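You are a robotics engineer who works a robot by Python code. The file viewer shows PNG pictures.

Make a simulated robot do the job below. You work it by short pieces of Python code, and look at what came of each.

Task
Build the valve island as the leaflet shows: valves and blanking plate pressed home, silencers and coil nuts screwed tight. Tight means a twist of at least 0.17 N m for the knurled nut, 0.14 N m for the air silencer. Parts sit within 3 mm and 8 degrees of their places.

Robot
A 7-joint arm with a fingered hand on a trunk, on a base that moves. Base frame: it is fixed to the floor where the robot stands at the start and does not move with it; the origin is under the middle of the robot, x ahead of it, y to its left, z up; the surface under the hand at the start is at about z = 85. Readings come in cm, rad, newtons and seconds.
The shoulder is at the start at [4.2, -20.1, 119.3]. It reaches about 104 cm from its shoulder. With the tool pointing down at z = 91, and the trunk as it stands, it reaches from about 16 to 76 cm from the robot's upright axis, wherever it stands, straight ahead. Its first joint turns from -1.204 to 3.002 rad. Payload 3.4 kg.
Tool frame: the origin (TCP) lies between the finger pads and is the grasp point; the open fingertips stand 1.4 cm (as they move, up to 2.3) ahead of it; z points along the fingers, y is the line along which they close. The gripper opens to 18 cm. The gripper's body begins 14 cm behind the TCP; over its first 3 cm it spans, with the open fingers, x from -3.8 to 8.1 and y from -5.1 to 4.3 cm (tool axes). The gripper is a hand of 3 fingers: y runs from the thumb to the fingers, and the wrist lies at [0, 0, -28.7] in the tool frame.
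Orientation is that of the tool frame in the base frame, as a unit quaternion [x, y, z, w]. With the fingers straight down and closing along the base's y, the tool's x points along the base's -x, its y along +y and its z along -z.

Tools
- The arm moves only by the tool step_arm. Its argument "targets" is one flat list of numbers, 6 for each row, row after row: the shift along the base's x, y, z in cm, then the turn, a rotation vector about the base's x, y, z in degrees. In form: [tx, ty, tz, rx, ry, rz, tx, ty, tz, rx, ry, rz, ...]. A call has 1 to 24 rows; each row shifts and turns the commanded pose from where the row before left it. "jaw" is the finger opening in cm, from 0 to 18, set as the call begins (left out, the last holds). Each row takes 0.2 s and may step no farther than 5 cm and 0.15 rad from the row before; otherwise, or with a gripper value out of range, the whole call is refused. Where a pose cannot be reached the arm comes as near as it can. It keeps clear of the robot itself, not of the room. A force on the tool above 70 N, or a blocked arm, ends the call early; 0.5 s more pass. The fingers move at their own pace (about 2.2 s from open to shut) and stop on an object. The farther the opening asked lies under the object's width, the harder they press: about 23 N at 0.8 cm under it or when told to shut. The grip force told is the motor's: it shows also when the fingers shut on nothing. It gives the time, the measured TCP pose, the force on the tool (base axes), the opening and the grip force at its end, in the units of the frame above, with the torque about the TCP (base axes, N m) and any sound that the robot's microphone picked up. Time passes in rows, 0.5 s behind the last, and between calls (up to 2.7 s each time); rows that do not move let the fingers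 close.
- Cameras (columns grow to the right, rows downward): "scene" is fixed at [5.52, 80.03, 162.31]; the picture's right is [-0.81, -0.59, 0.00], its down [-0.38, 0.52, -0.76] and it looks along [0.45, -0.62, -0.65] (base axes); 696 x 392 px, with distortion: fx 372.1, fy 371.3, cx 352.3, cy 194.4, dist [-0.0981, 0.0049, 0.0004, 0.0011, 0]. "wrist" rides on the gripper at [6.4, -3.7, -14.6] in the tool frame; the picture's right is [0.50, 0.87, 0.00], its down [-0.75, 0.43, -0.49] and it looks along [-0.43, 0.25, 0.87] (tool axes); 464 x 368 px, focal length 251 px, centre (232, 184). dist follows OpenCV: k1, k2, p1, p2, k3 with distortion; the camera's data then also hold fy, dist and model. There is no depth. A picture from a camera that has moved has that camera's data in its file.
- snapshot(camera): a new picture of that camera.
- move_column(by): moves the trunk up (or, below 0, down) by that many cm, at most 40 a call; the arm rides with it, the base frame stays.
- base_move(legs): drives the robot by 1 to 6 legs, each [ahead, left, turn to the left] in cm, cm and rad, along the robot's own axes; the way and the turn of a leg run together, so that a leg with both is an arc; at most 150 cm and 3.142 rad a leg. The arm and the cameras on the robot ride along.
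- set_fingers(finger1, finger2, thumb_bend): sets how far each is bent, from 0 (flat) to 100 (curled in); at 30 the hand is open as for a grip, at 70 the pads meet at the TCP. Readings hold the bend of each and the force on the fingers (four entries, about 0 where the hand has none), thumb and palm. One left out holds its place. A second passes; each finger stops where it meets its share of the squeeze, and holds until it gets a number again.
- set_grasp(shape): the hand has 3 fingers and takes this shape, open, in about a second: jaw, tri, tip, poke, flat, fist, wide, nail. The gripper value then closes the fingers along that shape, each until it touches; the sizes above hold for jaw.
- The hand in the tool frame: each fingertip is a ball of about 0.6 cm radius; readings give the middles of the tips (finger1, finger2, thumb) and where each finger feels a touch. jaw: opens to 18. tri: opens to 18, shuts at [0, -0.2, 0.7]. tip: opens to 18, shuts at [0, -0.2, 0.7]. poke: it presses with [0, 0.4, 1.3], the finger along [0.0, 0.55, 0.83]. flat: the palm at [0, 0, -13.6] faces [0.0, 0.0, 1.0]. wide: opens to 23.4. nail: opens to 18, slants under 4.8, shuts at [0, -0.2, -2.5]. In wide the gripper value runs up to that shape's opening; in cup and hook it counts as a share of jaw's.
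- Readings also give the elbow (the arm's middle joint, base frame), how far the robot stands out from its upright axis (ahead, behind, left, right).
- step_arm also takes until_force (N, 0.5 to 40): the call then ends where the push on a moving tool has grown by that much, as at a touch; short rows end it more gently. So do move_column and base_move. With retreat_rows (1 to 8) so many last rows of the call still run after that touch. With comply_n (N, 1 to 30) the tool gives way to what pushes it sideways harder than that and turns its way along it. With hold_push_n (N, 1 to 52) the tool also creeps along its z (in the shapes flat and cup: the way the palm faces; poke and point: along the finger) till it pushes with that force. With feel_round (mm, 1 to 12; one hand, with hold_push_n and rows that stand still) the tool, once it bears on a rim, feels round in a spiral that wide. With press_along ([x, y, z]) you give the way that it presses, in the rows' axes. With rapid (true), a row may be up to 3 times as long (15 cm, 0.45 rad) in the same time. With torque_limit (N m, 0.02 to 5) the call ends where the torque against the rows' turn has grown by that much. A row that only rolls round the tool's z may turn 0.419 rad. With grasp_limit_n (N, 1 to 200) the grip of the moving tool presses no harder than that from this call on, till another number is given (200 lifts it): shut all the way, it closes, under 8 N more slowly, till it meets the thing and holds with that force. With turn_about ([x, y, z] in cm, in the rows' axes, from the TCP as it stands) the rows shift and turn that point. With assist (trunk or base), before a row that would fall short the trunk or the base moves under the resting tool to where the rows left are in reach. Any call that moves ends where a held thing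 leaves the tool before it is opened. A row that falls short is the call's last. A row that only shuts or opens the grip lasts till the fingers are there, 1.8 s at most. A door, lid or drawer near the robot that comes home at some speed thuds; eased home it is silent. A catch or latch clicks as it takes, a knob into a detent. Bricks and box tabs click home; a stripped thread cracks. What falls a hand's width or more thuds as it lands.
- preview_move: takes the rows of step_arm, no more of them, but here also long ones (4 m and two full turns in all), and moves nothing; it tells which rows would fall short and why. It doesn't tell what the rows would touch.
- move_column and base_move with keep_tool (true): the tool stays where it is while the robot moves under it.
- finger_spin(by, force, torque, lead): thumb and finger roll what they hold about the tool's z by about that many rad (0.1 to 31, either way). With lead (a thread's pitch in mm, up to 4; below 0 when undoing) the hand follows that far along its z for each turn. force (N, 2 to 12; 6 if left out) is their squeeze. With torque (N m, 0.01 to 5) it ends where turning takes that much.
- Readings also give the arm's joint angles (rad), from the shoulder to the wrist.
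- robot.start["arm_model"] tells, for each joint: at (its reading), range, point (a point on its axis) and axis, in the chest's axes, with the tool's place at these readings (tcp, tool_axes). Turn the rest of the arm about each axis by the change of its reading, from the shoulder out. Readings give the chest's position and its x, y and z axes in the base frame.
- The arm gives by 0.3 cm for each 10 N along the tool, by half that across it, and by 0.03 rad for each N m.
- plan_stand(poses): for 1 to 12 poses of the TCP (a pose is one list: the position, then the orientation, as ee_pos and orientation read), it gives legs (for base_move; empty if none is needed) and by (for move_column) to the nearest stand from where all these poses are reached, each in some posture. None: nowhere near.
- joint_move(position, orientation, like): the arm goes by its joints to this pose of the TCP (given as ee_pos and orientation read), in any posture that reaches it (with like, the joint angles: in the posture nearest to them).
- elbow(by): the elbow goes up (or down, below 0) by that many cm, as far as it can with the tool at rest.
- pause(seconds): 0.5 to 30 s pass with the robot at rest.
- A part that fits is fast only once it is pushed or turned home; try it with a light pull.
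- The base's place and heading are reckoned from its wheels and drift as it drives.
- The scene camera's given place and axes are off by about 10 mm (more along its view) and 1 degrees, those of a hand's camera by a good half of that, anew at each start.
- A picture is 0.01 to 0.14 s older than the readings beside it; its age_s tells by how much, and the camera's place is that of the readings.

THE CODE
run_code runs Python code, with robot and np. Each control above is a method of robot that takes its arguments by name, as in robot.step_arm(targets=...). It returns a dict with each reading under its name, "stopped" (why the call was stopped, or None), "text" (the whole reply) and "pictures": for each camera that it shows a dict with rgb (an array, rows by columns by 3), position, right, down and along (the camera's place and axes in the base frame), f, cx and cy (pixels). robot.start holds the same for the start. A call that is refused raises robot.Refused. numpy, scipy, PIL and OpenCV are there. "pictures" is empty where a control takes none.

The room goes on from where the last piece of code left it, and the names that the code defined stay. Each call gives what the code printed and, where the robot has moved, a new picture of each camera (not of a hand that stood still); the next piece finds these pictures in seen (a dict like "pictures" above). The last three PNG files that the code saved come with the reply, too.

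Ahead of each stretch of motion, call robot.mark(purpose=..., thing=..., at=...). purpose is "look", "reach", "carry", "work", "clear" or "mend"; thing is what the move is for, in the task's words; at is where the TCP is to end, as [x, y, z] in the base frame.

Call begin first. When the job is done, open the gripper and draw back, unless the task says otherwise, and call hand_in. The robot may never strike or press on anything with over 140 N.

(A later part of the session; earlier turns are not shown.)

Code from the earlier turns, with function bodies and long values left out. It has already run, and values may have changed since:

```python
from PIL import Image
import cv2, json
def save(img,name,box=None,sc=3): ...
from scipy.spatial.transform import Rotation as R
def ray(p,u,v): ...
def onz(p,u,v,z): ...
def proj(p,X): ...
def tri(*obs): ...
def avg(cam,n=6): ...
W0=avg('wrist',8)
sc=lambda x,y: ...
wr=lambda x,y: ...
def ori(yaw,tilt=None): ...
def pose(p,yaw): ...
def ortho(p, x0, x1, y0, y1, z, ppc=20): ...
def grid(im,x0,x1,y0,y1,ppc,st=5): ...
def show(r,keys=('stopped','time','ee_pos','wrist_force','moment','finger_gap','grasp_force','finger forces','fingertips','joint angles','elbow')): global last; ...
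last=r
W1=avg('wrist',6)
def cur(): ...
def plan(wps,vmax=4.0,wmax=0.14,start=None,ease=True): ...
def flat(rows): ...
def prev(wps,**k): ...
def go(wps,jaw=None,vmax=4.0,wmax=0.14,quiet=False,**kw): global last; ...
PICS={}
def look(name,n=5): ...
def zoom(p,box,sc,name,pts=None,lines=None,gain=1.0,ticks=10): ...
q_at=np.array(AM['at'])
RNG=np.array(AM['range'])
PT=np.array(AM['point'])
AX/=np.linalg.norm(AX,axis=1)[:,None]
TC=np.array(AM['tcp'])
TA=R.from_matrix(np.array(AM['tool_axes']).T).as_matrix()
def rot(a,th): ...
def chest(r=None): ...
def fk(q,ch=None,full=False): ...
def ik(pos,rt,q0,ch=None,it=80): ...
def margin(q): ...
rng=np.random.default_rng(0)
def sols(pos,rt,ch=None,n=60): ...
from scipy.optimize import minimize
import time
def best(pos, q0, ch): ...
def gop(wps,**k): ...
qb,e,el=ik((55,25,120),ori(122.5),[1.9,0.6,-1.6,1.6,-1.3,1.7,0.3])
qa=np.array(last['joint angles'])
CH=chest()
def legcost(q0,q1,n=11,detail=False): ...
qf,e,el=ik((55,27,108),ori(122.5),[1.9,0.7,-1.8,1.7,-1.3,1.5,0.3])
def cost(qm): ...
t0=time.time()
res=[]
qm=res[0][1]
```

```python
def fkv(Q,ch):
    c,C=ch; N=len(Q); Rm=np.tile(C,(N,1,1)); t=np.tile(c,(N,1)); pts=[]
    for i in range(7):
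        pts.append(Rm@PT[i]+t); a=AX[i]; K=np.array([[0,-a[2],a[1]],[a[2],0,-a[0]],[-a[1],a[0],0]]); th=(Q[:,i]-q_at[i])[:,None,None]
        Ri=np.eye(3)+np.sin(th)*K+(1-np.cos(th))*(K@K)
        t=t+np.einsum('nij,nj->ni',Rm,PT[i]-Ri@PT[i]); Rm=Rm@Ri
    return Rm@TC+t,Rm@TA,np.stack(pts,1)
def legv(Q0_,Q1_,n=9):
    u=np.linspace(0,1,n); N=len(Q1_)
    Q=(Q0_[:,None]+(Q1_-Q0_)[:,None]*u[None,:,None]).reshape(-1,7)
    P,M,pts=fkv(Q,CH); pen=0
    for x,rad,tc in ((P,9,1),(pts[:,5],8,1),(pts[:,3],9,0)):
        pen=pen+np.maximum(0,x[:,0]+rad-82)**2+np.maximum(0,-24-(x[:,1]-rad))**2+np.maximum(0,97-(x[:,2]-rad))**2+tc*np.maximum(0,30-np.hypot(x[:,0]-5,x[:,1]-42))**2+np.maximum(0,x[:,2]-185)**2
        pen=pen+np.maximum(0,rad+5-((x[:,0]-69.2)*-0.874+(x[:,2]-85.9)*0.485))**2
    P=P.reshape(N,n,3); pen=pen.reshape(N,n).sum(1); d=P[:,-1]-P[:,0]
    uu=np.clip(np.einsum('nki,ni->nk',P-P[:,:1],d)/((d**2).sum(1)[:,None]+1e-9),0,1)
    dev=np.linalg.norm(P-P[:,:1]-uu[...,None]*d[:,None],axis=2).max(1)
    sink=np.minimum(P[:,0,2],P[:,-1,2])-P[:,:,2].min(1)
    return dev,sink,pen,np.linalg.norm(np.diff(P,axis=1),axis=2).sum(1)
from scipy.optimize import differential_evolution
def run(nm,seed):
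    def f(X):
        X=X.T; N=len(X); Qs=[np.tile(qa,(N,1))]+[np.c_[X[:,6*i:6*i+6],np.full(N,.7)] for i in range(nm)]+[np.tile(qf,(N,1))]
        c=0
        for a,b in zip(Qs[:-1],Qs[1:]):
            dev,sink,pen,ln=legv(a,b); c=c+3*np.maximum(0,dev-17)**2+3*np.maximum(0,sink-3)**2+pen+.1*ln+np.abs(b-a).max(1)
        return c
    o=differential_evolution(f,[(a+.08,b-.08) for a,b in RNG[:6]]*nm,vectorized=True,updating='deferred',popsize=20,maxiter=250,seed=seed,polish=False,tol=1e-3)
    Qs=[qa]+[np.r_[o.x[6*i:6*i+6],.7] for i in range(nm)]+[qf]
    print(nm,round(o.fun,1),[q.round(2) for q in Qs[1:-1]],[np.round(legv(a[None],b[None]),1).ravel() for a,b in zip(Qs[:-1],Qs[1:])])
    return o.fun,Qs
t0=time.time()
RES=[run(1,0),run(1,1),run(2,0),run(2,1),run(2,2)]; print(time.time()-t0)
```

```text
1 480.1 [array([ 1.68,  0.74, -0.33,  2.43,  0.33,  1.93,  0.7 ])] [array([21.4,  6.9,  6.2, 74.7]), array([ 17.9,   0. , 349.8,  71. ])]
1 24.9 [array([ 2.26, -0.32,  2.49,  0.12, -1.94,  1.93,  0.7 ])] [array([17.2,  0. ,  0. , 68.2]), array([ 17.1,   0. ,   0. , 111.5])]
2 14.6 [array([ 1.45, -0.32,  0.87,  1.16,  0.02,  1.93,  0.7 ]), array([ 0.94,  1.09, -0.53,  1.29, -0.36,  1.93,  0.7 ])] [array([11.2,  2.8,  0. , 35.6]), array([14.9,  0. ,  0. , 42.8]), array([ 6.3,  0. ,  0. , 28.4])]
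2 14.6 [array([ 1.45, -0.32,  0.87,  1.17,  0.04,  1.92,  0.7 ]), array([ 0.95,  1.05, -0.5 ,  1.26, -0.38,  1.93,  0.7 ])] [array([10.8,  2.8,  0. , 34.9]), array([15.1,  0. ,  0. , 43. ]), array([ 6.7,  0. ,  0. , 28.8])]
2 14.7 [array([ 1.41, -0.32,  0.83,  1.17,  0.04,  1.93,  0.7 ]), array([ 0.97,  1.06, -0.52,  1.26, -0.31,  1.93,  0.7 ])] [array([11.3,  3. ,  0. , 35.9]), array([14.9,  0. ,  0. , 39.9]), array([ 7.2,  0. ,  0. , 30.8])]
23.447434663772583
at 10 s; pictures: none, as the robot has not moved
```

```python
for k in (2,1):
    Qs=RES[k][1]
    for a,b in zip(Qs[:-1],Qs[1:]):
        print('leg'); legcost(a,b,n=6,detail=True)
```

```text
leg
    [ 55.   9. 122.] [ 0. -0. -1.] [ 55.   9. 151.] [ 26.  32. 152.]
    [ 51.   0. 120.] [-0.27 -0.16 -0.95] [ 58.   5. 147.] [ 34.  32. 147.]
    [ 46.  -6. 121.] [-0.55 -0.29 -0.78] [ 62.   2. 143.] [ 40.  31. 140.]
    [ 43.  -8. 124.] [-0.78 -0.37 -0.51] [ 66.   2. 139.] [ 44.  31. 132.]
    [ 44.  -6. 128.] [-0.9  -0.4  -0.16] [ 70.   5. 133.] [ 47.  31. 123.]
    [ 48.  -0. 130.] [-0.91 -0.36  0.2 ] [ 74.  10. 124.] [ 46.  32. 114.]
leg
    [ 48.  -0. 130.] [-0.91 -0.36  0.2 ] [ 74.  10. 124.] [ 46.  32. 114.]
    [ 43.  -1. 137.] [-0.94 -0.01  0.34] [ 70.  -1. 128.] [ 47.  22. 111.]
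    [ 41.   3. 142.] [-0.85  0.35  0.39] [ 66.  -7. 130.] [ 45.  12. 108.]
    [ 43.   8. 141.] [-0.68  0.66  0.34] [ 63. -10. 131.] [ 40.   3. 106.]
    [ 47.  12. 134.] [-0.48  0.86  0.18] [ 61. -12. 129.] [ 34.  -5. 106.]
    [ 49.  12. 122.] [-0.34  0.94 -0.04] [ 59. -15. 124.] [ 26. -11. 109.]
leg
    [ 49.  12. 122.] [-0.34  0.94 -0.04] [ 59. -15. 124.] [ 26. -11. 109.]
    [ 50.  20. 120.] [-0.41  0.87 -0.28] [ 62.  -5. 128.] [ 30. -10. 111.]
    [ 50.  26. 116.] [-0.42  0.73 -0.54] [ 62.   5. 132.] [ 33.  -8. 115.]
    [ 51.  29. 113.] [-0.35  0.53 -0.77] [ 61.  14. 135.] [ 36.  -6. 120.]
    [ 52.  30. 109.] [-0.2   0.27 -0.94] [ 58.  22. 136.] [ 37.  -5. 126.]
    [ 55.  27. 108.] [ 0.  0. -1.] [ 55.  27. 137.] [ 36.  -3. 132.]
leg
    [ 55.   9. 122.] [ 0. -0. -1.] [ 55.   9. 151.] [ 26.  32. 152.]
    [ 54.   2. 127.] [-0.29 -0.45 -0.84] [ 62.  15. 151.] [ 30.  32. 150.]
    [ 56.  -2. 138.] [-0.39 -0.81 -0.44] [ 67.  21. 151.] [ 33.  32. 148.]
    [ 59.  -0. 153.] [-0.39 -0.92  0.06] [ 71.  26. 151.] [ 36.  32. 145.]
    [ 60.   9. 166.] [-0.44 -0.78  0.44] [ 73.  32. 153.] [ 39.  32. 142.]
    [ 55.  22. 173.] [-0.6  -0.53  0.6 ] [ 72.  37. 156.] [ 41.  32. 139.]
leg
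    [ 55.  22. 173.] [-0.6  -0.53  0.6 ] [ 72.  37. 156.] [ 41.  32. 139.]
    [ 49.  15. 178.] [-0.7   0.24  0.68] [ 69.   8. 159.] [ 42.  23. 140.]
    [ 40.  18. 181.] [-0.3   0.85  0.43] [ 49.  -6. 168.] [ 41.  15. 141.]
    [ 43.  33. 173.] [ 0.26  0.96 -0.09] [ 35.   6. 175.] [ 39.   9. 140.]
    [ 56.  40. 146.] [ 0.47  0.55 -0.69] [ 43.  25. 165.] [ 38.   4. 137.]
    [ 55.  27. 108.] [ 0.  0. -1.] [ 55.  27. 137.] [ 36.  -3. 132.]
at 10 s; pictures: none, as the robot has not moved
```

```python
def jm(q):
    p_,M_=fk(q,CH)
    r=robot.joint_move(position=list(map(float,p_)),orientation=list(map(float,R.from_matrix(M_).as_quat())),like=list(map(float,q)))
    show(r,('stopped','time','ee_pos','joint angles','elbow','wrist_force')); return r
q1_=np.array([1.47,-0.30,0.87,1.25,0.02,1.88,1.0]); q2_=np.array([0.96,1.06,-0.53,1.33,-0.36,1.88,0.7])
for a,b in ((qa,q1_),(q1_,q2_),(q2_,qf)): print(np.round(legv(a[None],b[None]),1).ravel())
robot.mark(purpose='reach',thing='red valve',at=[55,27,108])
for q in (q1_,q2_,qf):
    r=jm(q)
    if r['stopped'] or np.abs(np.array(r['joint angles'])-q).max()>.5: print('check'); break
```

```text
[11.7  3.2  0.  37.6]
[15.8  0.   0.  45.6]
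[ 7.1  0.   0.  28.6]
Traceback (most recent call last):
  File "code19", line 10, in <module>
    r=jm(q)
  File "code19", line 4, in jm
    r=robot.joint_move(position=list(map(float,p_)),orientation=list(map(float,R.from_matrix(M_).as_quat())),like=list(map(float,q)))
Refused: it found no way there; nothing moved
at 10 s; pictures: scene, wrist
```

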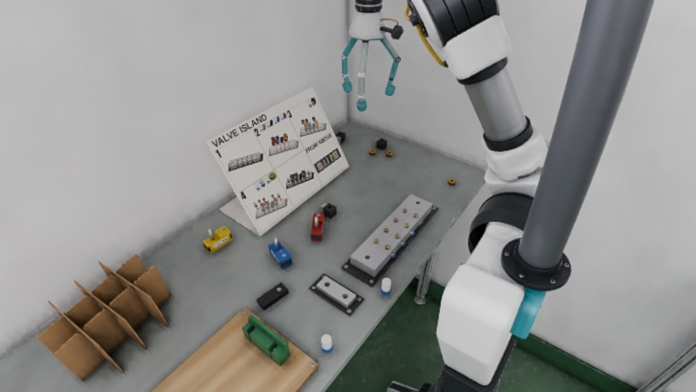

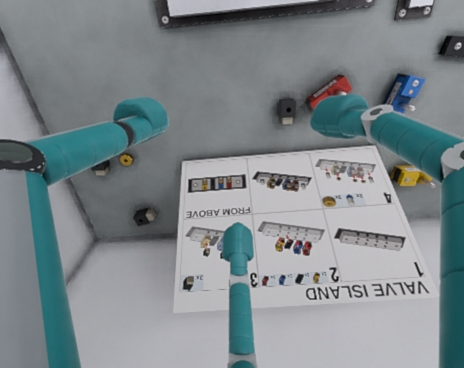

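```python
def rows_from(poses,start=None):
    p0,r0=start or cur(); out=[]
    for p_,r_ in poses:
        out.append(np.r_[np.array(p_)-p0,np.degrees((r_*r0.inv()).as_rotvec())]); p0,r0=np.array(p_),r_
    return np.array(out)
def jposes(Qs,n=6):
    out=[]
    for a,b in zip(Qs[:-1],Qs[1:]):
        for u in np.linspace(0,1,n+1)[1:]:
            p_,M_=fk(a+(b-a)*u,CH); out.append((p_,R.from_matrix(M_)))
    return out
ps=jposes([qa,q1_,q2_,qf])+[((58,27,96),ori(122.5))]
r=robot.preview_move(targets=flat(rows_from(ps))); print(r['text']); print([k for k in r])
r=robot.preview_move(targets=flat(rows_from(ps[:6]))); print(r['text'])
```

```text
every row is in reach
fingertips at the last pose, as now bent (base frame): [[58.3, 21.3, 95.1], [53.0, 29.6, 95.1], [62.8, 30.0, 95.1]]
['stopped', 'text', 'every row is in reach', 'fingertips at the last pose, as now bent (base frame)', 'pictures']
every row is in reach
fingertips at the last pose, as now bent (base frame): [[42.0, 2.2, 128.0], [45.2, -7.0, 128.7], [44.7, -1.4, 136.8]]
at 10 s; pictures: scene, wrist
```

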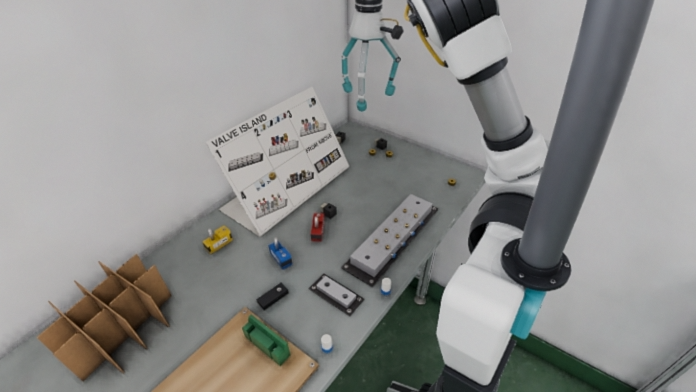

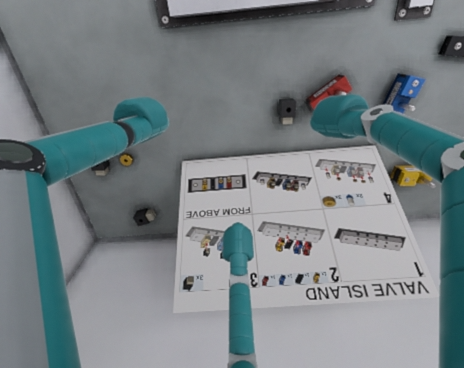

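```python
def okp(ps):
    t=robot.preview_move(targets=flat(rows_from(ps)))['text']; return t.split('\n')[0][:170]
tail=[((58,27,96),ori(122.5)),((38.6,22,95),ori(180)),((70,45,100),ori(180))]
base=jposes([qa,q1_,q2_,qf],6)
pa,ra=cur()
for lam in (1,.85,.7,.55,.4,.25):
    ps=[]
    for i,(p_,r_) in enumerate(base):
        u=(i+1)/len(base); pd=pa+(np.array([55,27,108])-pa)*u; rd=ori(-35+157.5*u)
        # scale about the wrist
        w=p_-28.7*r_.apply([0,0,1]); wd=pd-28.7*rd.apply([0,0,1])
        rr=R.from_rotvec((r_*rd.inv()).as_rotvec()*lam)*rd
        ps.append((wd+(w-wd)*lam+28.7*rr.apply([0,0,1]),rr))
    rw=rows_from(ps)
    print(lam,np.degrees(np.linalg.norm(np.radians(rw[:,3:]),axis=1).sum()).round(),okp(ps+tail))
```

```text
1 327.0 every row is in reach
0.85 330.0 every row is in reach
0.7 335.0 every row is in reach
0.55 344.0 would fall short: row 9, 10, 11, 12, 13, 14, 15, 16, 17, 18, 19, 20, 21 (row 9: joint 6 at its end (1 is at the shoulder); short by 30.4 cm and 2.007 rad; another posture
0.4 279.0 would fall short: row 16, 17, 18, 19, 20, 21 (row 16: joint 2, 3 at its end (1 is at the shoulder); short by 0.8 cm and 0.157 rad; another posture of the arm reaches the 
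0.25 213.0 would fall short: row 15, 16, 17, 18, 19, 20, 21 (row 15: joint 2, 3 at its end (1 is at the shoulder); short by 0.7 cm and 0.087 rad; another posture of the arm reaches
at 10 s; pictures: scene, wrist
```

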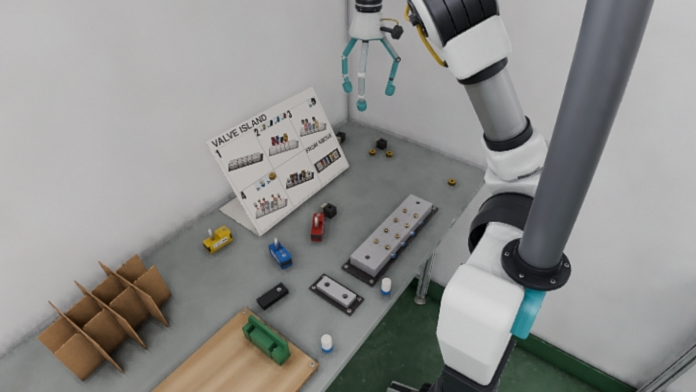

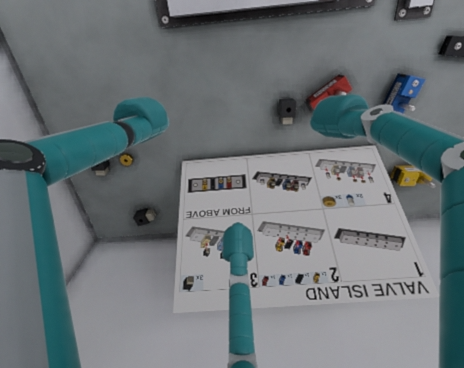

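```python
ps=jposes([qa,q1_,q2_,qf],6)+[((57.4,26.4,98),ori(122.5))]
rows=plan(ps,vmax=4.8,wmax=.145); print(len(rows))
robot.mark(purpose='reach',thing='red valve',at=[57.4,26.4,98])
def merge2(rows):
    rr=[]
    for i in range(0,len(rows),2):
        c=rows[i:i+2]; ro=R.identity()
        for x in c: ro=R.from_rotvec(np.radians(x[3:]))*ro
        rr.append(np.r_[c[:,:3].sum(0),np.degrees(ro.as_rotvec())])
    return np.array(rr)
t=robot.preview_move(targets=flat(merge2(rows)))['text']; print(t)
if t.startswith('every'):
    r=robot.step_arm(targets=flat(rows[:24])); show(r)
    t=robot.preview_move(targets=flat(rows[24:48]))['text']; print(t)
    if t.startswith('every') and not r['stopped'] and 'out of reach' not in r['text']:
        r=robot.step_arm(targets=flat(rows[24:48])); show(r)
        p=look('red2'); zoom(p,(0,0,464,368),3,'a.png',ticks=20)
```

```text
43
every row is in reach
fingertips at the last pose, as now bent (base frame): [[57.7, 20.7, 97.1], [52.4, 29.0, 97.1], [62.2, 29.4, 97.1]]
{'stopped': None, 'time': 15.2, 'ee_pos': [43.78, 11.99, 139.82], 'wrist_force': [-0.4, -0.4, -0.2], 'moment': [0.02, -0.02, -0.01], 'finger_gap': 9.95, 'grasp_force': 0.1, 'finger forces': [0.1, 0.0, 0.1, 0.0, 0.0, 0.0], 'fingertips': [[4.89, 2.76, 0.6], [-4.95, 2.77, 0.79], [0.04, -5.71, 0.66]], 'joint angles': [1.211, 0.314, 0.321, 1.283, -0.569, 1.997, 1.148], 'elbow': [43.15, 9.1, 106.65]} yaw/tilt [ 90.02  36.54 109.39]
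   joints allow a turn about the tool's z of : [2.793, -4.014]
every row is in reach
fingertips at the last pose, as now bent (base frame): [[57.7, 20.7, 97.1], [52.4, 29.0, 97.1], [62.2, 29.4, 97.1]]
{'stopped': None, 'time': 19.7, 'ee_pos': [57.58, 26.28, 97.86], 'wrist_force': [0.1, -0.1, 0.5], 'moment': [0.01, 0.0, 0.01], 'finger_gap': 9.95, 'grasp_force': 0.0, 'finger forces': [0.0, 0.1, 0.1, 0.0, 0.0, 0.1], 'fingertips': [[4.89, 2.76, 0.6], [-4.95, 2.77, 0.79], [0.04, -5.71, 0.66]], 'joint angles': [1.784, 0.799, -1.559, 1.707, -1.463, 1.667, 0.353], 'elbow': [38.49, -3.12, 123.07]} yaw/tilt [122.26  -0.07   0.36]
   joints allow a turn about the tool's z of : [2.618, -3.316]
at 20 s; pictures: scene, wrist, a.png
```

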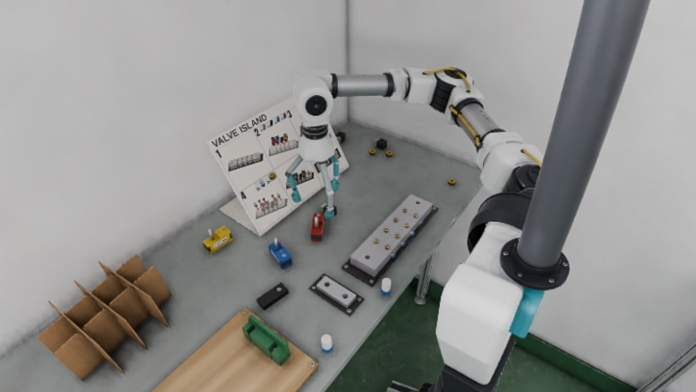

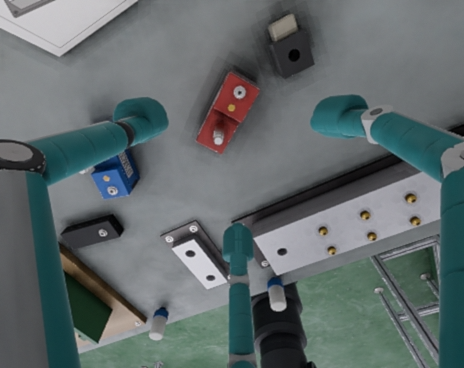

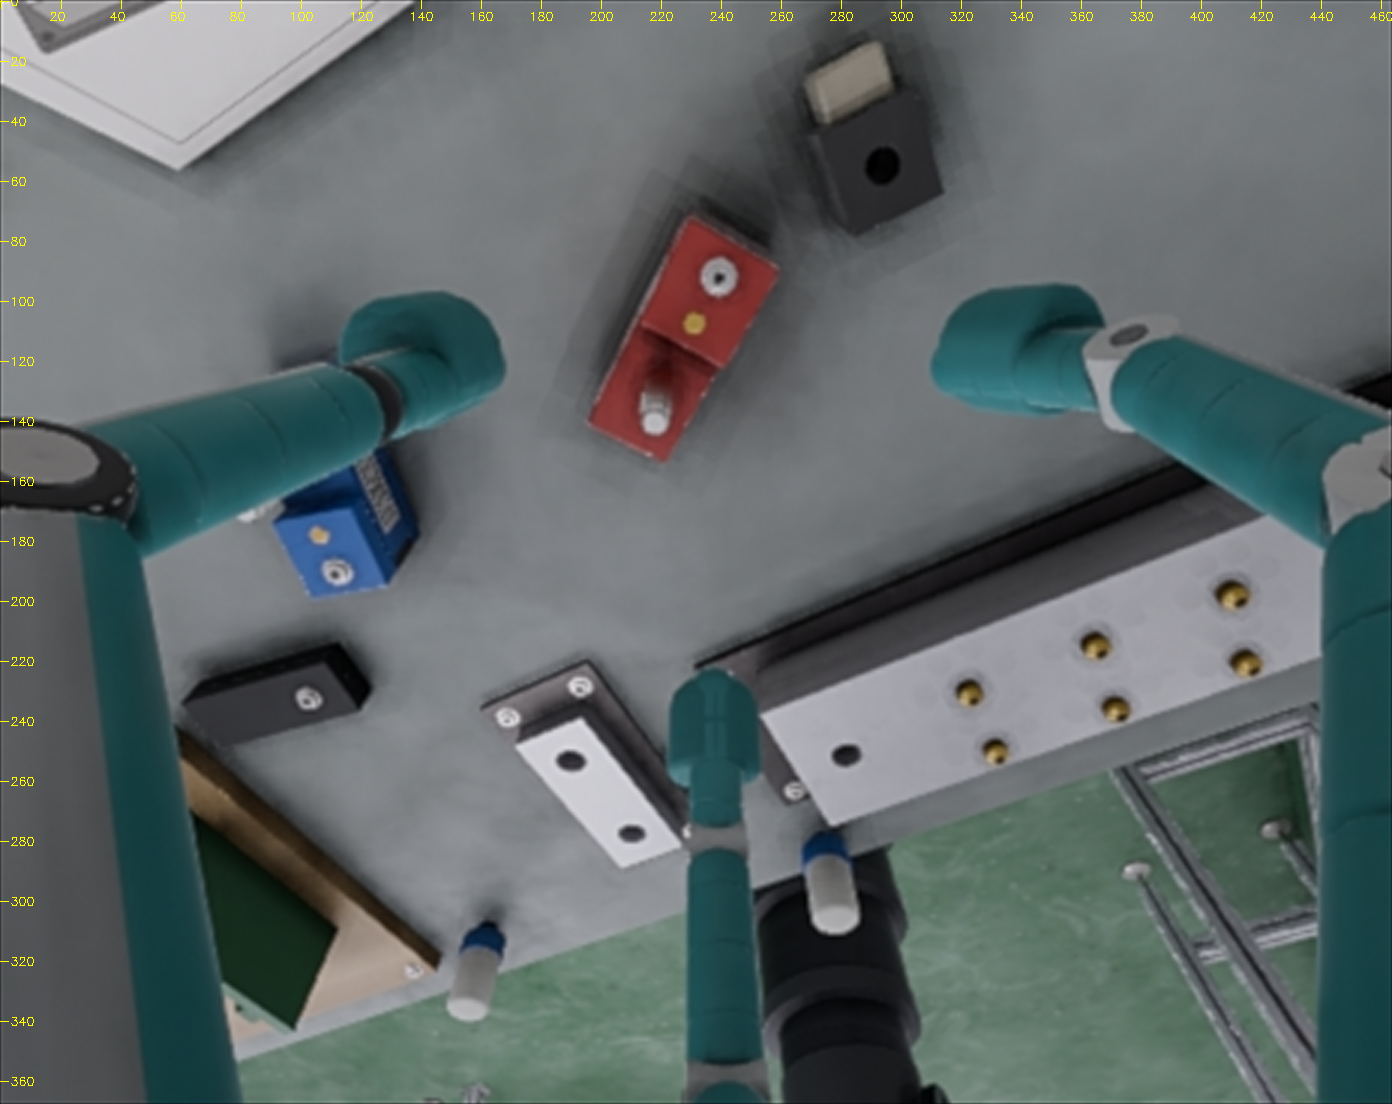

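```python
from scipy import ndimage as ndi
def blob(p,u,v,rad,kind):
    sc=4; w=int(np.ceil(rad*1.7+1))
    g=np.arange(-w*sc,w*sc+1)/sc; U,V=np.meshgrid(g+u,g+v)
    im=cv2.remap(p['rgb'].astype(np.float32),U.astype(np.float32),V.astype(np.float32),cv2.INTER_CUBIC,borderMode=cv2.BORDER_REPLICATE)
    f={'dark':-im.mean(2),'white':im.min(2),'brass':(im[...,0]+im[...,1])/2-im[...,2],'led':im[...,1],'ledb':im[...,0]}[kind]
    rr=np.hypot(U-u,V-v); bg=np.median(f[(rr>rad*1.3)&(rr<rad*1.7+1)]); pk=np.percentile(f[rr<rad],85)
    m=f>(bg+pk)/2; m&=rr<rad*1.7+1; m=ndi.binary_fill_holes(m); lab,n=ndi.label(m)
    if n==0: return None
    k=np.argmax([((lab==i)&(rr<rad)).sum() for i in range(1,n+1)])+1; m=lab==k
    return np.array([U[m].mean(),V[m].mean()])
FEAT={ # name: (xyz guess, radius cm, kind)
'r_btn':((59.5,24.4,88.7),.6,'white'),'r_led':((58.7,25.65,88.6),.35,'led'),'c1':((59.6,19.0,87.5),.45,'dark')}
def mark_all(p,name,sc=3):
    pts=proj(p,[v[0] for v in FEAT.values()]); zoom(p,(0,0,464,368),sc,name,pts=pts,ticks=20)
P2=PICS['red2']
rot3=lambda x,y:(463-(x/3-.33),367-(y/3-.33)); z3=lambda x,y:(x/3-.33,y/3-.33)
for nm,a,b,rad,kind in [('r_btn',(671,746),(719,277),.6,'white'),('r_led',(650,747),(694,323),.35,'led'),('c1',(743,785),(882,165),.45,'dark'),('b_btn',(458,663),(338,571),.6,'white'),('b_led',(476,650),(319,535),.35,'ledb'),('k_btn',(346,685),(308,698),.6,'white'),
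  ('sm_h1',(349,846),(571,761),.65,'dark'),('sm_h2',(289,925),(631,833),.65,'dark'),('sm_s1',(363,798),(508,717),.55,'white'),('sm_s2',(405,828),(580,686),.55,'white'),('holeL',(440,1005),(846,755),.65,'dark'),('m_s1',(365,1031),(794,791),.55,'white'),('sp1b',(528,1041),(969,692),.45,'brass'),('sp2b',(599,1096),(1096,645),.45,'brass')]:
    X,e=tri((W1,*rot3(*a)),(P2,*z3(*b))); FEAT[nm]=(X,rad,kind); print(nm,X,e)
for nm,b in [('sp1a',(996,752)),('sp2a',(1116,709)),('sp3a',(1246,663)),('sp3b',(1232,595))]:
    FEAT[nm]=(onz(P2,*z3(*b),FEAT['sp1b'][0][2]),.45,'brass'); print(nm,FEAT[nm][0])
mark_all(PICS['hi'],'a.png'); mark_all(W0,'b.png')
```

```text
r_btn [60.01  24.495 87.11 ] [0.12, 0.12]
r_led [59.15  25.805 87.224] [0.05, 0.05]
c1 [60.417 18.698 86.501] [0.23, 0.23]
b_btn [57.318 41.708 87.95 ] [0.27, 0.27]
b_led [58.836 41.191 88.021] [0.31, 0.31]
k_btn [52.019 49.238 85.634] [0.35, 0.35]
sm_h1 [43.243 40.735 85.725] [0.17, 0.17]
sm_h2 [37.57  40.705 85.781] [0.15, 0.15]
sm_s1 [46.119 42.751 84.412] [0.19, 0.19]
sm_s2 [46.016 38.755 84.203] [0.15, 0.15]
holeL [39.334 28.557 87.62 ] [0.02, 0.02]
m_s1 [35.346 32.5   84.707] [0.02, 0.02]
sp1b [40.612 22.681 87.992] [0.13, 0.13]
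sp2b [40.554 17.504 87.985] [0.22, 0.22]
sp1a [36.839 22.546 87.992]
sp2a [36.898 17.341 87.992]
sp3a [36.926 12.129 87.992]
sp3b [40.62  12.12  87.992]
at 20 s; pictures: a.png, b.png
```

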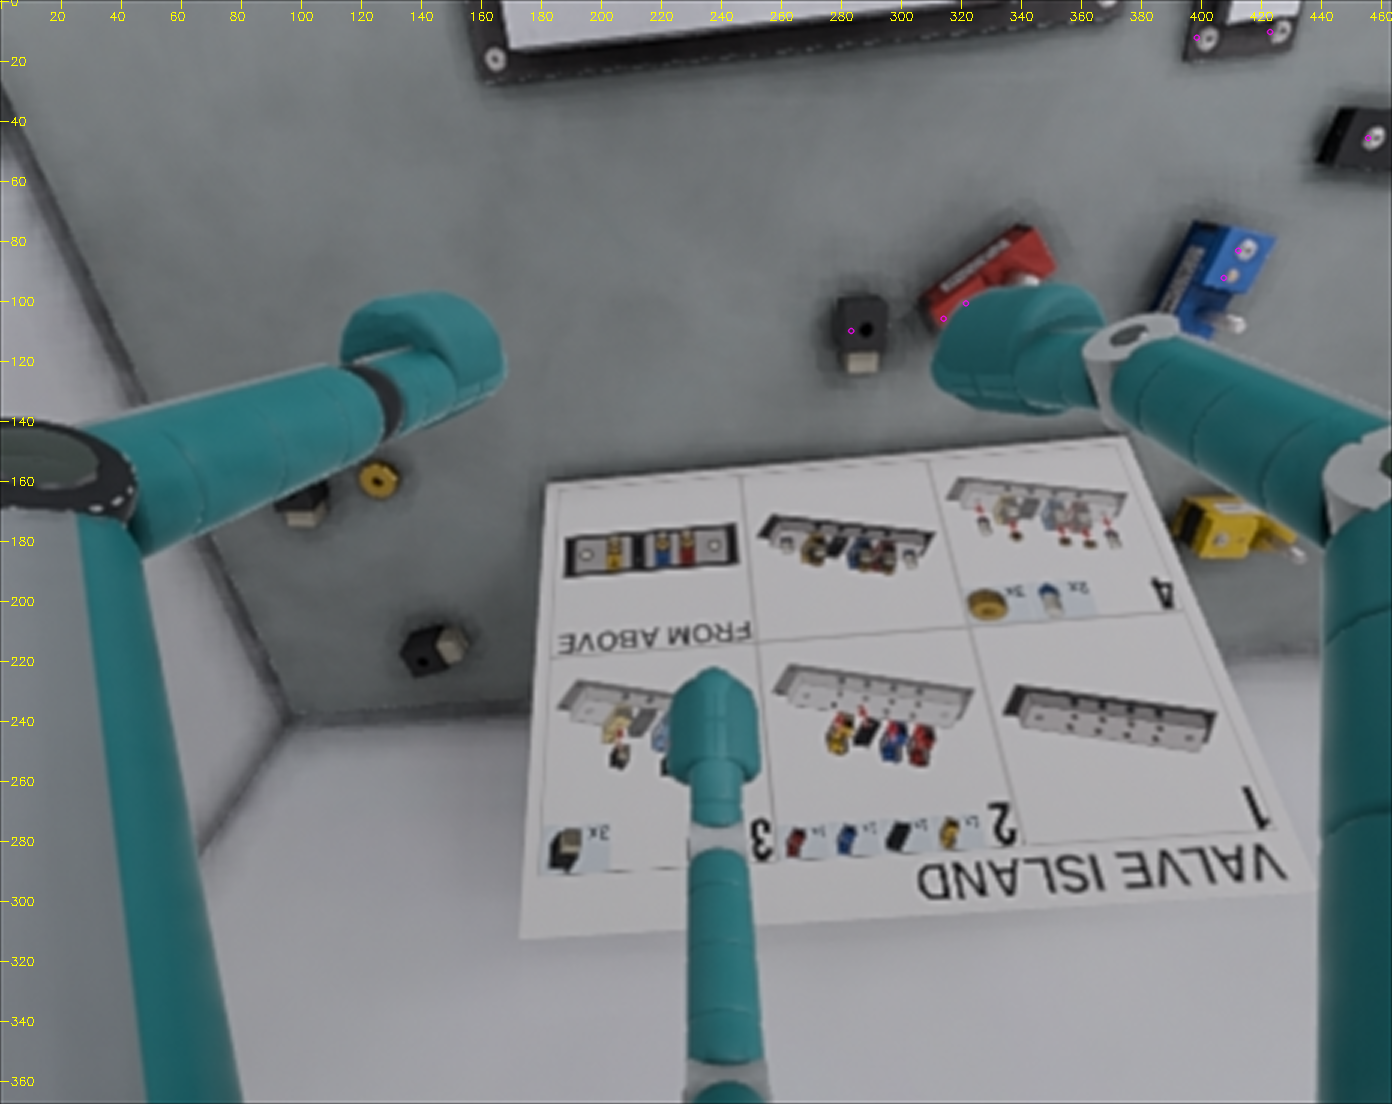

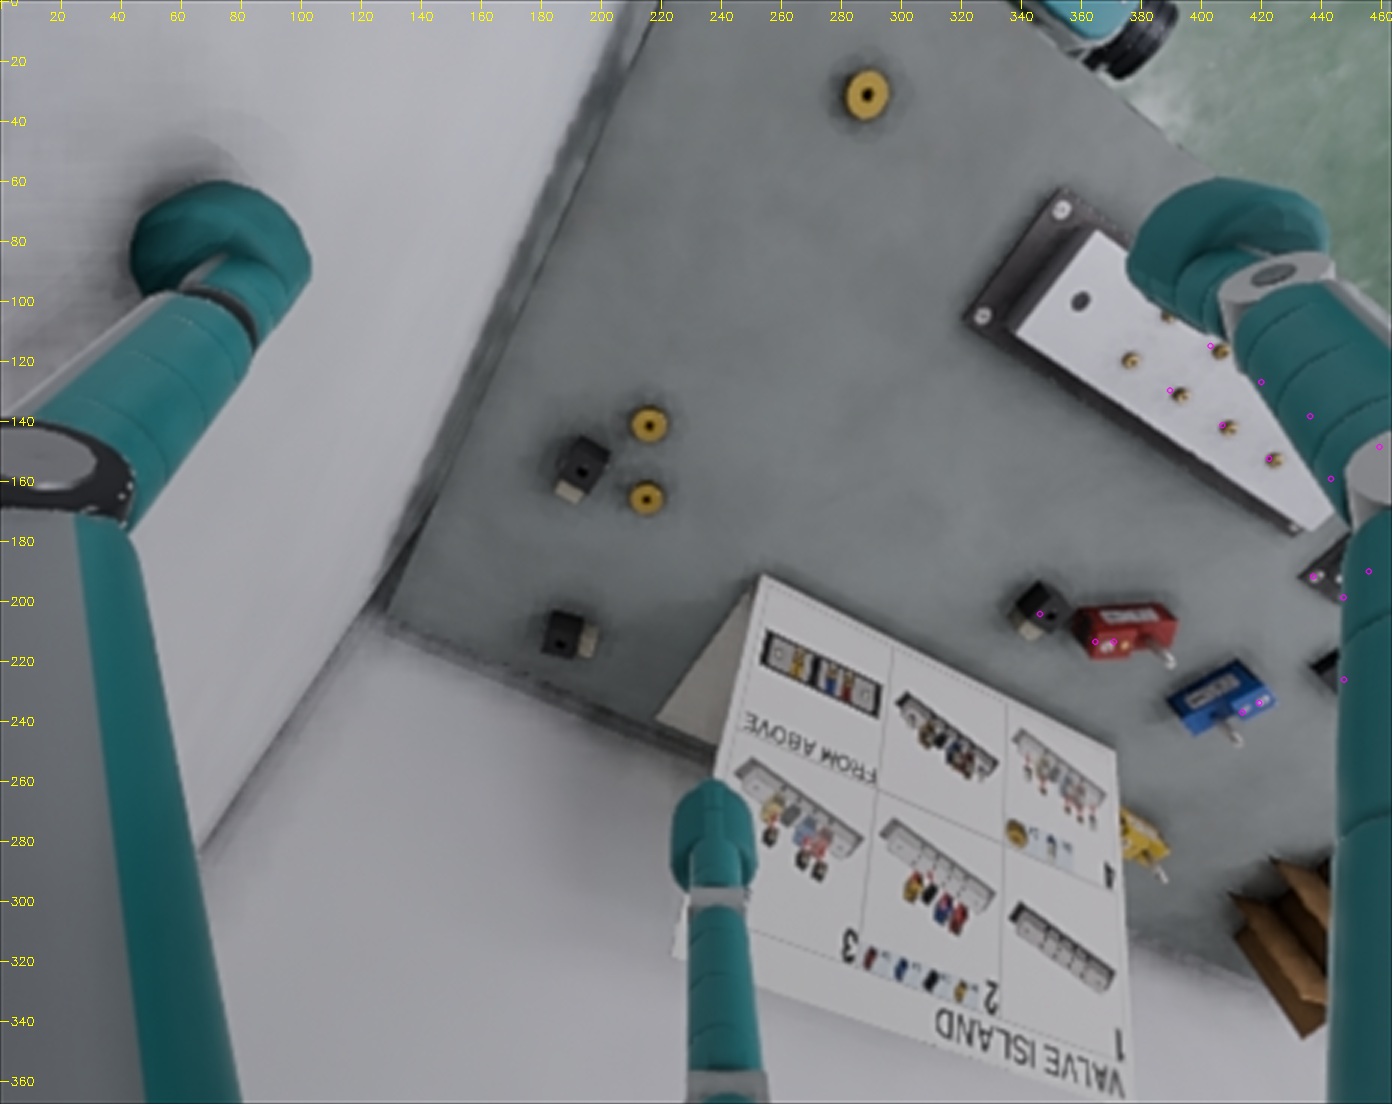

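```python
from scipy.optimize import least_squares
for nm,X,rad,kind in [('nutA',(36.4,-17.5,86),1.2,'brass'),('nutB',(67.5,-16.3,86),1.2,'brass'),('nutC',(61.9,-19,86),1.2,'brass'),('holeR',(39.1,1.5,88),.65,'dark'),('m_s2',(43.4,32.5,85),.55,'white'),('m_s3',(43.4,-2.4,85),.55,'white'),('m_s4',(35.2,-2.4,85),.55,'white'),('sp4b',(40.5,7.2,88.5),.45,'brass'),('sp4a',(36.9,7.2,88.5),.45,'brass'),('lBL',(69.3,37,85),0,None),('lBR',(69.2,-4.4,85),0,None),('lX1',(75,9.5,97),0,None),('lX2',(75,23,97),0,None),('r_stem',(57.4,27.7,91.3),0,None)]:
    FEAT[nm]=(np.array(X,float),rad,kind)
OBS={}
def addobs(view,d,conv=z3):
    p=PICS[view]; OBS.setdefault(view,{})
    for nm,xy in d.items():
        u,v=conv(*xy); X,rad,kind=FEAT[nm]
        if kind:
            dist=np.dot(np.array(X)-p['position'],p['along']); b=blob(p,u,v,rad*p['f']/dist,kind)
            if b is None or np.hypot(*(b-[u,v]))>2.0: print('skip refine',view,nm,b,(u,v))
            else: u,v=b
        OBS[view][nm]=(u,v)
addobs('W1',{'r_btn':(671,746),'r_led':(650,747),'c1':(743,785),'b_btn':(458,663),'b_led':(476,650),'k_btn':(346,685),'sm_h1':(349,846),'sm_h2':(289,925),'sm_s1':(363,798),'sm_s2':(405,828),'holeL':(440,1005),'m_s1':(365,1031),'m_s2':(449,909),'sp1b':(528,1041),'sp2b':(599,1096),'nutB':(1285,956),'nutC':(1320,1075),'lBL':(595,571),'lX1':(989,586),'lX2':(800,501)},rot3)
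addobs('red2',{'r_btn':(719,277),'r_led':(694,323),'c1':(882,165),'b_btn':(338,571),'b_led':(319,535),'k_btn':(308,698),'sm_h1':(571,761),'sm_h2':(631,833),'sm_s1':(508,717),'sm_s2':(580,686),'holeL':(846,755),'m_s1':(794,791),'sp1b':(969,692),'sp2b':(1096,645),'sp1a':(996,752),'sp2a':(1116,709),'sp3a':(1246,663),'sp3b':(1232,595),'lBL':(180,169),'r_stem':(655,421)})
addobs('hi',{'c1':(866,329),'b_btn':(1246,248),'b_led':(1232,275),'k_btn':(1374,137),'sm_s1':(1281,30),'sm_s2':(1207,39),'m_s3':(495,59),'nutB':(378,480),'lBL':(1127,435),'lBR':(547,484),'lX1':(757,642),'lX2':(969,626)})
addobs('W0',{'nutA':(867,94),'nutB':(646,498),'nutC':(649,425),'holeR':(1080,301),'m_s3':(982,315),'m_s4':(1061,209),'sp4b':(1130,360),'sp3b':(1180,395),'sp2b':(1228,427),'sp1b':(1274,460),'sp3a':(1220,351),'r_btn':(1107,647),'r_led':(1124,645),'lBR':(762,573),'lBL':(1115,751),'lX1':(877,789),'lX2':(1003,841)})
addobs('red1',{'r_btn':(975,252),'r_led':(1021,215),'c1':(789,286),'r_stem':(1149,171),'lBR':(300,577),'lX1':(632,877),'lX2':(1013,833)})
addobs('leaf',{'c1':(406,894),'lBR':(1018,672),'lX1':(679,337),'lX2':(319,339)},rot3)
CN=np.array([6.4,-3.7,-14.6]); RN=R.from_matrix(np.array([[0.5,0.866,0],[-0.754,0.435,-0.492],[-0.427,0.246,0.870]]).T)
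def campose(p,mode):
    Rc=R.from_matrix(np.array([p['right'],p['down'],p['along']]).T); c=np.array(p['position'],float)
    t,rt=p['tcp']; c2=t+rt.apply(CN)
    return {'cam':c,'tcp':c2,'mix':(c+c2)/2}[mode],Rc
CAL=dict(dt=np.zeros(3),dr=np.zeros(3),f=250.6,k=0.)
def mkcam(p,c,Rc,dt,dr,f,e=np.zeros(6)):
    R2=R.from_rotvec(e[3:])*Rc*R.from_rotvec(dr); M=R2.as_matrix()
    q=dict(p); q.update(position=c+Rc.apply(dt)+e[:3],right=M[:,0],down=M[:,1],along=M[:,2],f=f,cx=231.5,cy=183.5); return q
LOOSE={'W0'}
def ba(mode='cam',sp=.08,verbose=True,views=None):
    views=views or list(OBS); names=[n for n in FEAT if sum(n in OBS[v] for v in views)>=2]
    cp={v:campose(PICS[v],mode) for v in views}; idx={n:i for i,n in enumerate(names)}
    def unpack(x): return x[:3],x[3:6],x[6],x[7:7+6*len(views)].reshape(-1,6),x[7+6*len(views):].reshape(-1,3)
    def res(x,det=False):
        dt,dr,f,E,X=unpack(x); out=[dt/.5,dr/.012,[(f-250.6)/.3]]; D={}
        for v,e in zip(views,E):
            q=mkcam(PICS[v],*cp[v],dt,dr,f,e); ns=[n for n in OBS[v] if n in idx]
            d=proj(q,X[[idx[n] for n in ns]])-np.array([OBS[v][n] for n in ns]); D[v]=(ns,d)
            w=np.array([1/.25 if FEAT[n][2] in('dark','white','led') else 1/.45 for n in ns])
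            out+= [(d*w[:,None]).ravel(), e/(np.array([.6,.6,.1,.002,.002,.01]) if v in LOOSE else np.array([sp]*3+[.0015]*3))]
        return D if det else np.concatenate(out)
    x0=np.r_[CAL['dt'],CAL['dr'],250.6,np.zeros(6*len(views)),np.ravel([FEAT[n][0] for n in names])]
    o=least_squares(res,x0,loss='soft_l1',f_scale=2,x_scale='jac'); dt,dr,f,E,X=unpack(o.x)
    cov=np.linalg.inv(o.jac.T@o.jac); sd=np.sqrt(np.diag(cov))
    print(mode,'cost',round(o.cost,1),'dt',dt,sd[:3],'dr deg',np.degrees(dr),np.degrees(sd[3:6]),'f',f)
    CAL.update(dt=dt,dr=dr,f=f,mode=mode); global CAMS
    CAMS={v:mkcam(PICS[v],*cp[v],dt,dr,f,e) for v,e in zip(views,E)}
    for n in names: FEAT[n]=(X[idx[n]].copy(),)+tuple(FEAT[n][1:])
    if verbose:
        D=res(o.x,True)
        for v,e in zip(views,E):
            ns,d=D[v]; k=np.argmax(np.hypot(*d.T)); print(' ',v,e[:3],np.degrees(e[3:]),'rms',np.sqrt((d**2).mean()).round(2),ns[k],d[k])
        print({n:X[idx[n]].round(2).tolist() for n in names})
ba('tcp',verbose=False);ba('mix',verbose=False);ba('cam')
```

```text
tcp cost 25.8 dt [-0.525  0.36   0.112] [0.092 0.246 0.336] dr deg [-0.394  0.361  0.031] [0.123 0.191 0.328] f 250.53836531802008
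mix cost 22.9 dt [-0.512  0.207  0.321] [0.091 0.246 0.337] dr deg [-0.399  0.432 -0.056] [0.122 0.189 0.325] f 250.56357990857
cam cost 23.8 dt [-0.497  0.047  0.533] [0.092 0.256 0.356] dr deg [-0.407  0.496 -0.135] [0.122 0.194 0.332] f 250.59028505578485
  W1 [ 0.005  0.057 -0.015] [ 0.032  0.004 -0.065] rms 0.24 m_s1 [1.153 0.437]
  red2 [ 0.014 -0.009  0.005] [ 0.008 -0.006  0.049] rms 0.13 m_s1 [ 0.631 -0.253]
  hi [-0.056  0.014 -0.006] [0.016 0.05  0.045] rms 0.18 lBL [-0.744  0.158]
  W0 [0.367 0.109 0.038] [ 0.047 -0.062  0.002] rms 0.18 lX2 [0.15  0.532]
  red1 [-0.036 -0.085 -0.014] [-0.031  0.044 -0.048] rms 0.12 lX2 [-0.277 -0.085]
  leaf [0.069 0.015 0.006] [ 0.009 -0.04   0.02 ] rms 0.12 lBR [ 0.228 -0.09 ]
{'r_btn': [60.13, 24.74, 89.07], 'r_led': [59.29, 25.96, 89.11], 'c1': [60.52, 19.31, 88.06], 'b_btn': [57.43, 41.23, 89.21], 'b_led': [58.86, 40.82, 89.17], 'k_btn': [52.29, 48.52, 86.84], 'sm_h1': [43.9, 40.34, 86.86], 'sm_h2': [38.34, 40.29, 86.87], 'sm_s1': [46.61, 42.32, 85.64], 'sm_s2': [46.64, 38.35, 85.58], 'holeL': [40.18, 28.58, 88.63], 'm_s1': [36.18, 32.33, 85.74], 'sp1b': [41.38, 22.92, 89.0], 'sp2b': [41.27, 17.89, 88.86], 'sp3a': [37.78, 12.89, 88.92], 'sp3b': [41.42, 12.93, 88.95], 'nutB': [69.09, -15.5, 85.75], 'nutC': [63.5, -18.31, 85.7], 'm_s3': [44.32, -1.54, 85.55], 'lBL': [70.14, 38.38, 85.79], 'lBR': [70.61, -3.38, 85.43], 'lX1': [77.37, 10.98, 97.47], 'lX2': [77.23, 24.4, 97.44], 'r_stem': [57.94, 27.91, 91.77]}
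at 20 s; pictures: none, as the robot has not moved
```

```python
ba('mix',verbose=False)
a=zoom(CAMS['red2'],(185,60,270,160),8,None,gain=1.3);b=zoom(CAMS['red1'],(290,0,402,100),8,None,gain=1.3)
Image.fromarray(np.hstack([a,b])).save('a.png')
```

```text
mix cost 22.9 dt [-0.512  0.207  0.321] [0.091 0.246 0.337] dr deg [-0.399  0.432 -0.056] [0.122 0.189 0.325] f 250.56358032966912
at 20 s; pictures: a.png
```

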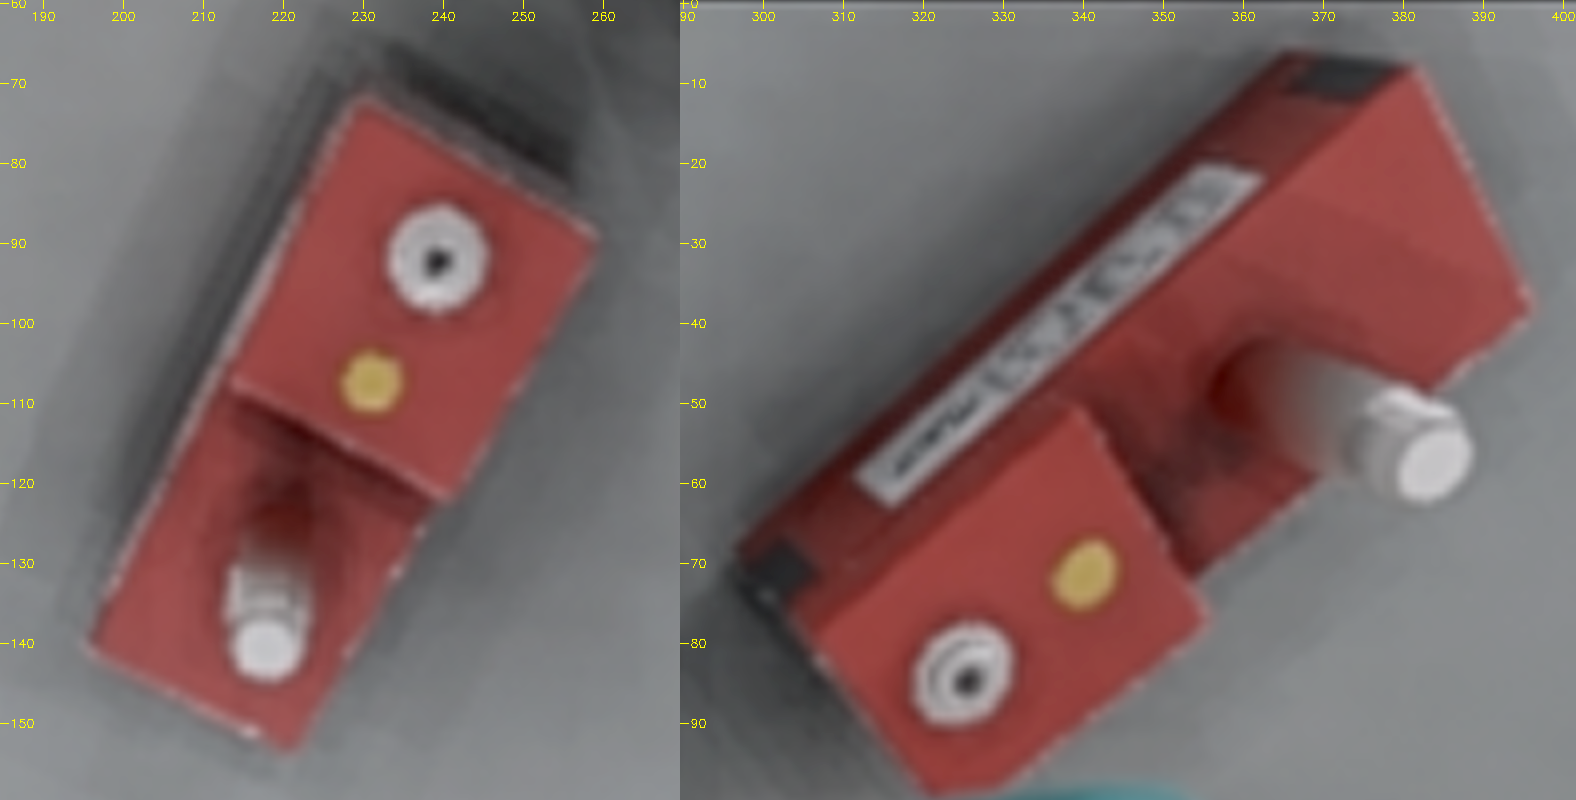

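```python
A=CAMS['red2'];B=CAMS['red1']
za=lambda x,y:(185+x/8-.44,60+y/8-.44); zb=lambda x,y:(290+(x-680)/8-.44,y/8-.44)
C={}
for nm,a,b in [('front1',(303,757),(1420,64)),('front2',(86,650),(1535,305)),('blk1',(449,502),(1077,400)),('blk2',(229,380),(1211,622)),('rear1',(601,237),(815,645)),('stem',(266,650),(1429,461)),('btn',(437,260),(965,677)),('led',(372,382),(1084,574))]:
    C[nm],e=tri((A,*za(*a)),(B,*zb(*b))); print(nm,C[nm],e)
C['rear2']=onz(A,*za(361,92),C['rear1'][2]); print(C['rear2'])
fm=(C['front1']+C['front2'])/2; rm=(C['rear1']+C['rear2'])/2; d=(fm-rm)[:2]; print('len',np.linalg.norm(d),'ang',np.degrees(np.arctan2(d[1],d[0])),'ctr',(fm+rm)/2,'w',np.linalg.norm(C['front1']-C['front2']),np.linalg.norm(C['blk1']-C['blk2']))
d/=np.linalg.norm(d)
for k,v in C.items(): print(k,((v-(fm+rm)/2)[:2]@d).round(2),((v-(fm+rm)/2)[:2]@[-d[1],d[0]]).round(2))
print('bottom',[onz(B,*zb(1288,50),z) for z in (85,85.4)],[onz(B,*zb(733,550),z) for z in (85,85.4)])
print({n:FEAT[n][0].round(2).tolist() for n in FEAT if n.startswith('sp') or n.startswith('hole') or n.startswith('m_')})
```

```text
front1 [55.346 28.971 88.526] [0.0, 0.0]
front2 [57.772 30.784 88.147] [0.01, 0.01]
blk1 [57.614 25.765 89.099] [0.01, 0.01]
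blk2 [60.054 27.333 89.292] [0.01, 0.01]
rear1 [59.518 23.018 89.393] [0.03, 0.03]
stem [57.933 27.871 92.14 ] [0.03, 0.03]
btn [60.14  24.677 89.395] [0.0, 0.0]
led [59.295 25.91  89.313] [0.01, 0.01]
[62.009 24.634 89.393]
len 7.368713516655969 ang 124.7920451617095 ctr [58.661 26.852 88.865] w 3.0520172713838534 2.906434688679515
front1 3.63 1.51
front2 3.74 -1.51
blk1 -0.29 1.48
blk2 -0.4 -1.42
rear1 -3.64 1.48
stem 1.25 0.02
btn -2.63 0.03
led -1.14 0.02
rear2 -3.73 -1.48
bottom [array([55.462, 29.258, 85.   ]), array([55.411, 29.08 , 85.4  ])] [array([59.617, 23.123, 85.   ]), array([59.503, 23.037, 85.4  ])]
{'holeL': [40.14, 28.58, 88.85], 'm_s1': [36.14, 32.34, 85.95], 'sp1b': [41.34, 22.91, 89.22], 'sp2b': [41.22, 17.86, 89.08], 'sp1a': [36.84, 22.55, 87.99], 'sp2a': [36.9, 17.34, 87.99], 'sp3a': [37.73, 12.86, 89.15], 'sp3b': [41.37, 12.9, 89.19], 'holeR': [39.1, 1.5, 88.0], 'm_s2': [43.4, 32.5, 85.0], 'm_s3': [44.24, -1.61, 85.81], 'm_s4': [35.2, -2.4, 85.0], 'sp4b': [40.5, 7.2, 88.5], 'sp4a': [36.9, 7.2, 88.5]}
at 20 s; pictures: none, as the robot has not moved
```

```python
def tool2base(yaw,x,y):
    return ori(yaw).apply([x,y,0])[:2]
def calcam(p,mode='mix'):
    return mkcam(p,*campose(p,mode),CAL['dt'],CAL['dr'],CAL['f'])
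def lookc(name,n=5):
    p=look(name,n); CAMS[name]=calcam(p); return CAMS[name]
g=np.array([58.66,26.85])+tool2base(124.8,-0.5,0.85); print(g)
robot.mark(purpose='reach',thing='red valve',at=[g[0],g[1],87.6])
gop([((g[0],g[1],91.6),124.8)],jaw=7,vmax=1.5)
q=lookc('red3')
t,rt=cur(); tips=t+rt.apply(np.array(last['fingertips']))
def valve_lines(c,ang,z0,kind='valve'):
    a=np.radians(ang); d=np.array([np.cos(a),np.sin(a),0]); n=np.array([-d[1],d[0],0]); o=np.array([c[0],c[1],z0]); Z=np.array([0,0,1.])
    def box(x0,x1,w,h0,h1):
        P=[o+d*x+n*y+Z*h for h in (h0,h1) for x,y in ((x0,-w),(x1,-w),(x1,w),(x0,w))]
        return [(P[i],P[j]) for i,j in ((0,1),(1,2),(2,3),(3,0),(4,5),(5,6),(6,7),(7,4),(0,4),(1,5),(2,6),(3,7))]
    if kind=='valve': return box(-3.7,3.7,1.5,0,3.0)+box(-3.7,-.35,1.5,3.0,3.9)[4:]+[(o+d*1.25+Z*3,o+d*1.25+Z*6.8)]
    if kind=='blank': return box(-3.7,3.7,1.5,0,1.4)
def pl(q,L): return [tuple(proj(q,[a,b])) for a,b in L]
zoom(q,(130,60,340,260),6,'a.png',pts=proj(q,np.vstack([tips,t])),lines=pl(q,valve_lines((58.66,26.85),124.8,85.3)),gain=1.2)
```

```text
[57.677 26.775]
{'stopped': None, 'time': 21.6, 'ee_pos': [57.66, 26.73, 91.59], 'wrist_force': [0.2, -0.5, 0.6], 'moment': [0.01, -0.01, 0.03], 'finger_gap': 6.92, 'grasp_force': 0.1, 'finger forces': [0.1, 0.0, 0.0, 0.0, 0.0, 0.0], 'fingertips': [[3.68, 2.13, 0.73], [-3.44, 1.95, 0.64], [0.04, -4.12, 0.68]], 'joint angles': [1.691, 0.785, -1.595, 1.714, -1.541, 1.583, 0.319], 'elbow': [38.72, -3.06, 120.51]} yaw/tilt [124.97   0.31  -0.35]
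   joints allow a turn about the tool's z of : [2.618, -3.316]
at 22 s; pictures: scene, wrist, a.png
```

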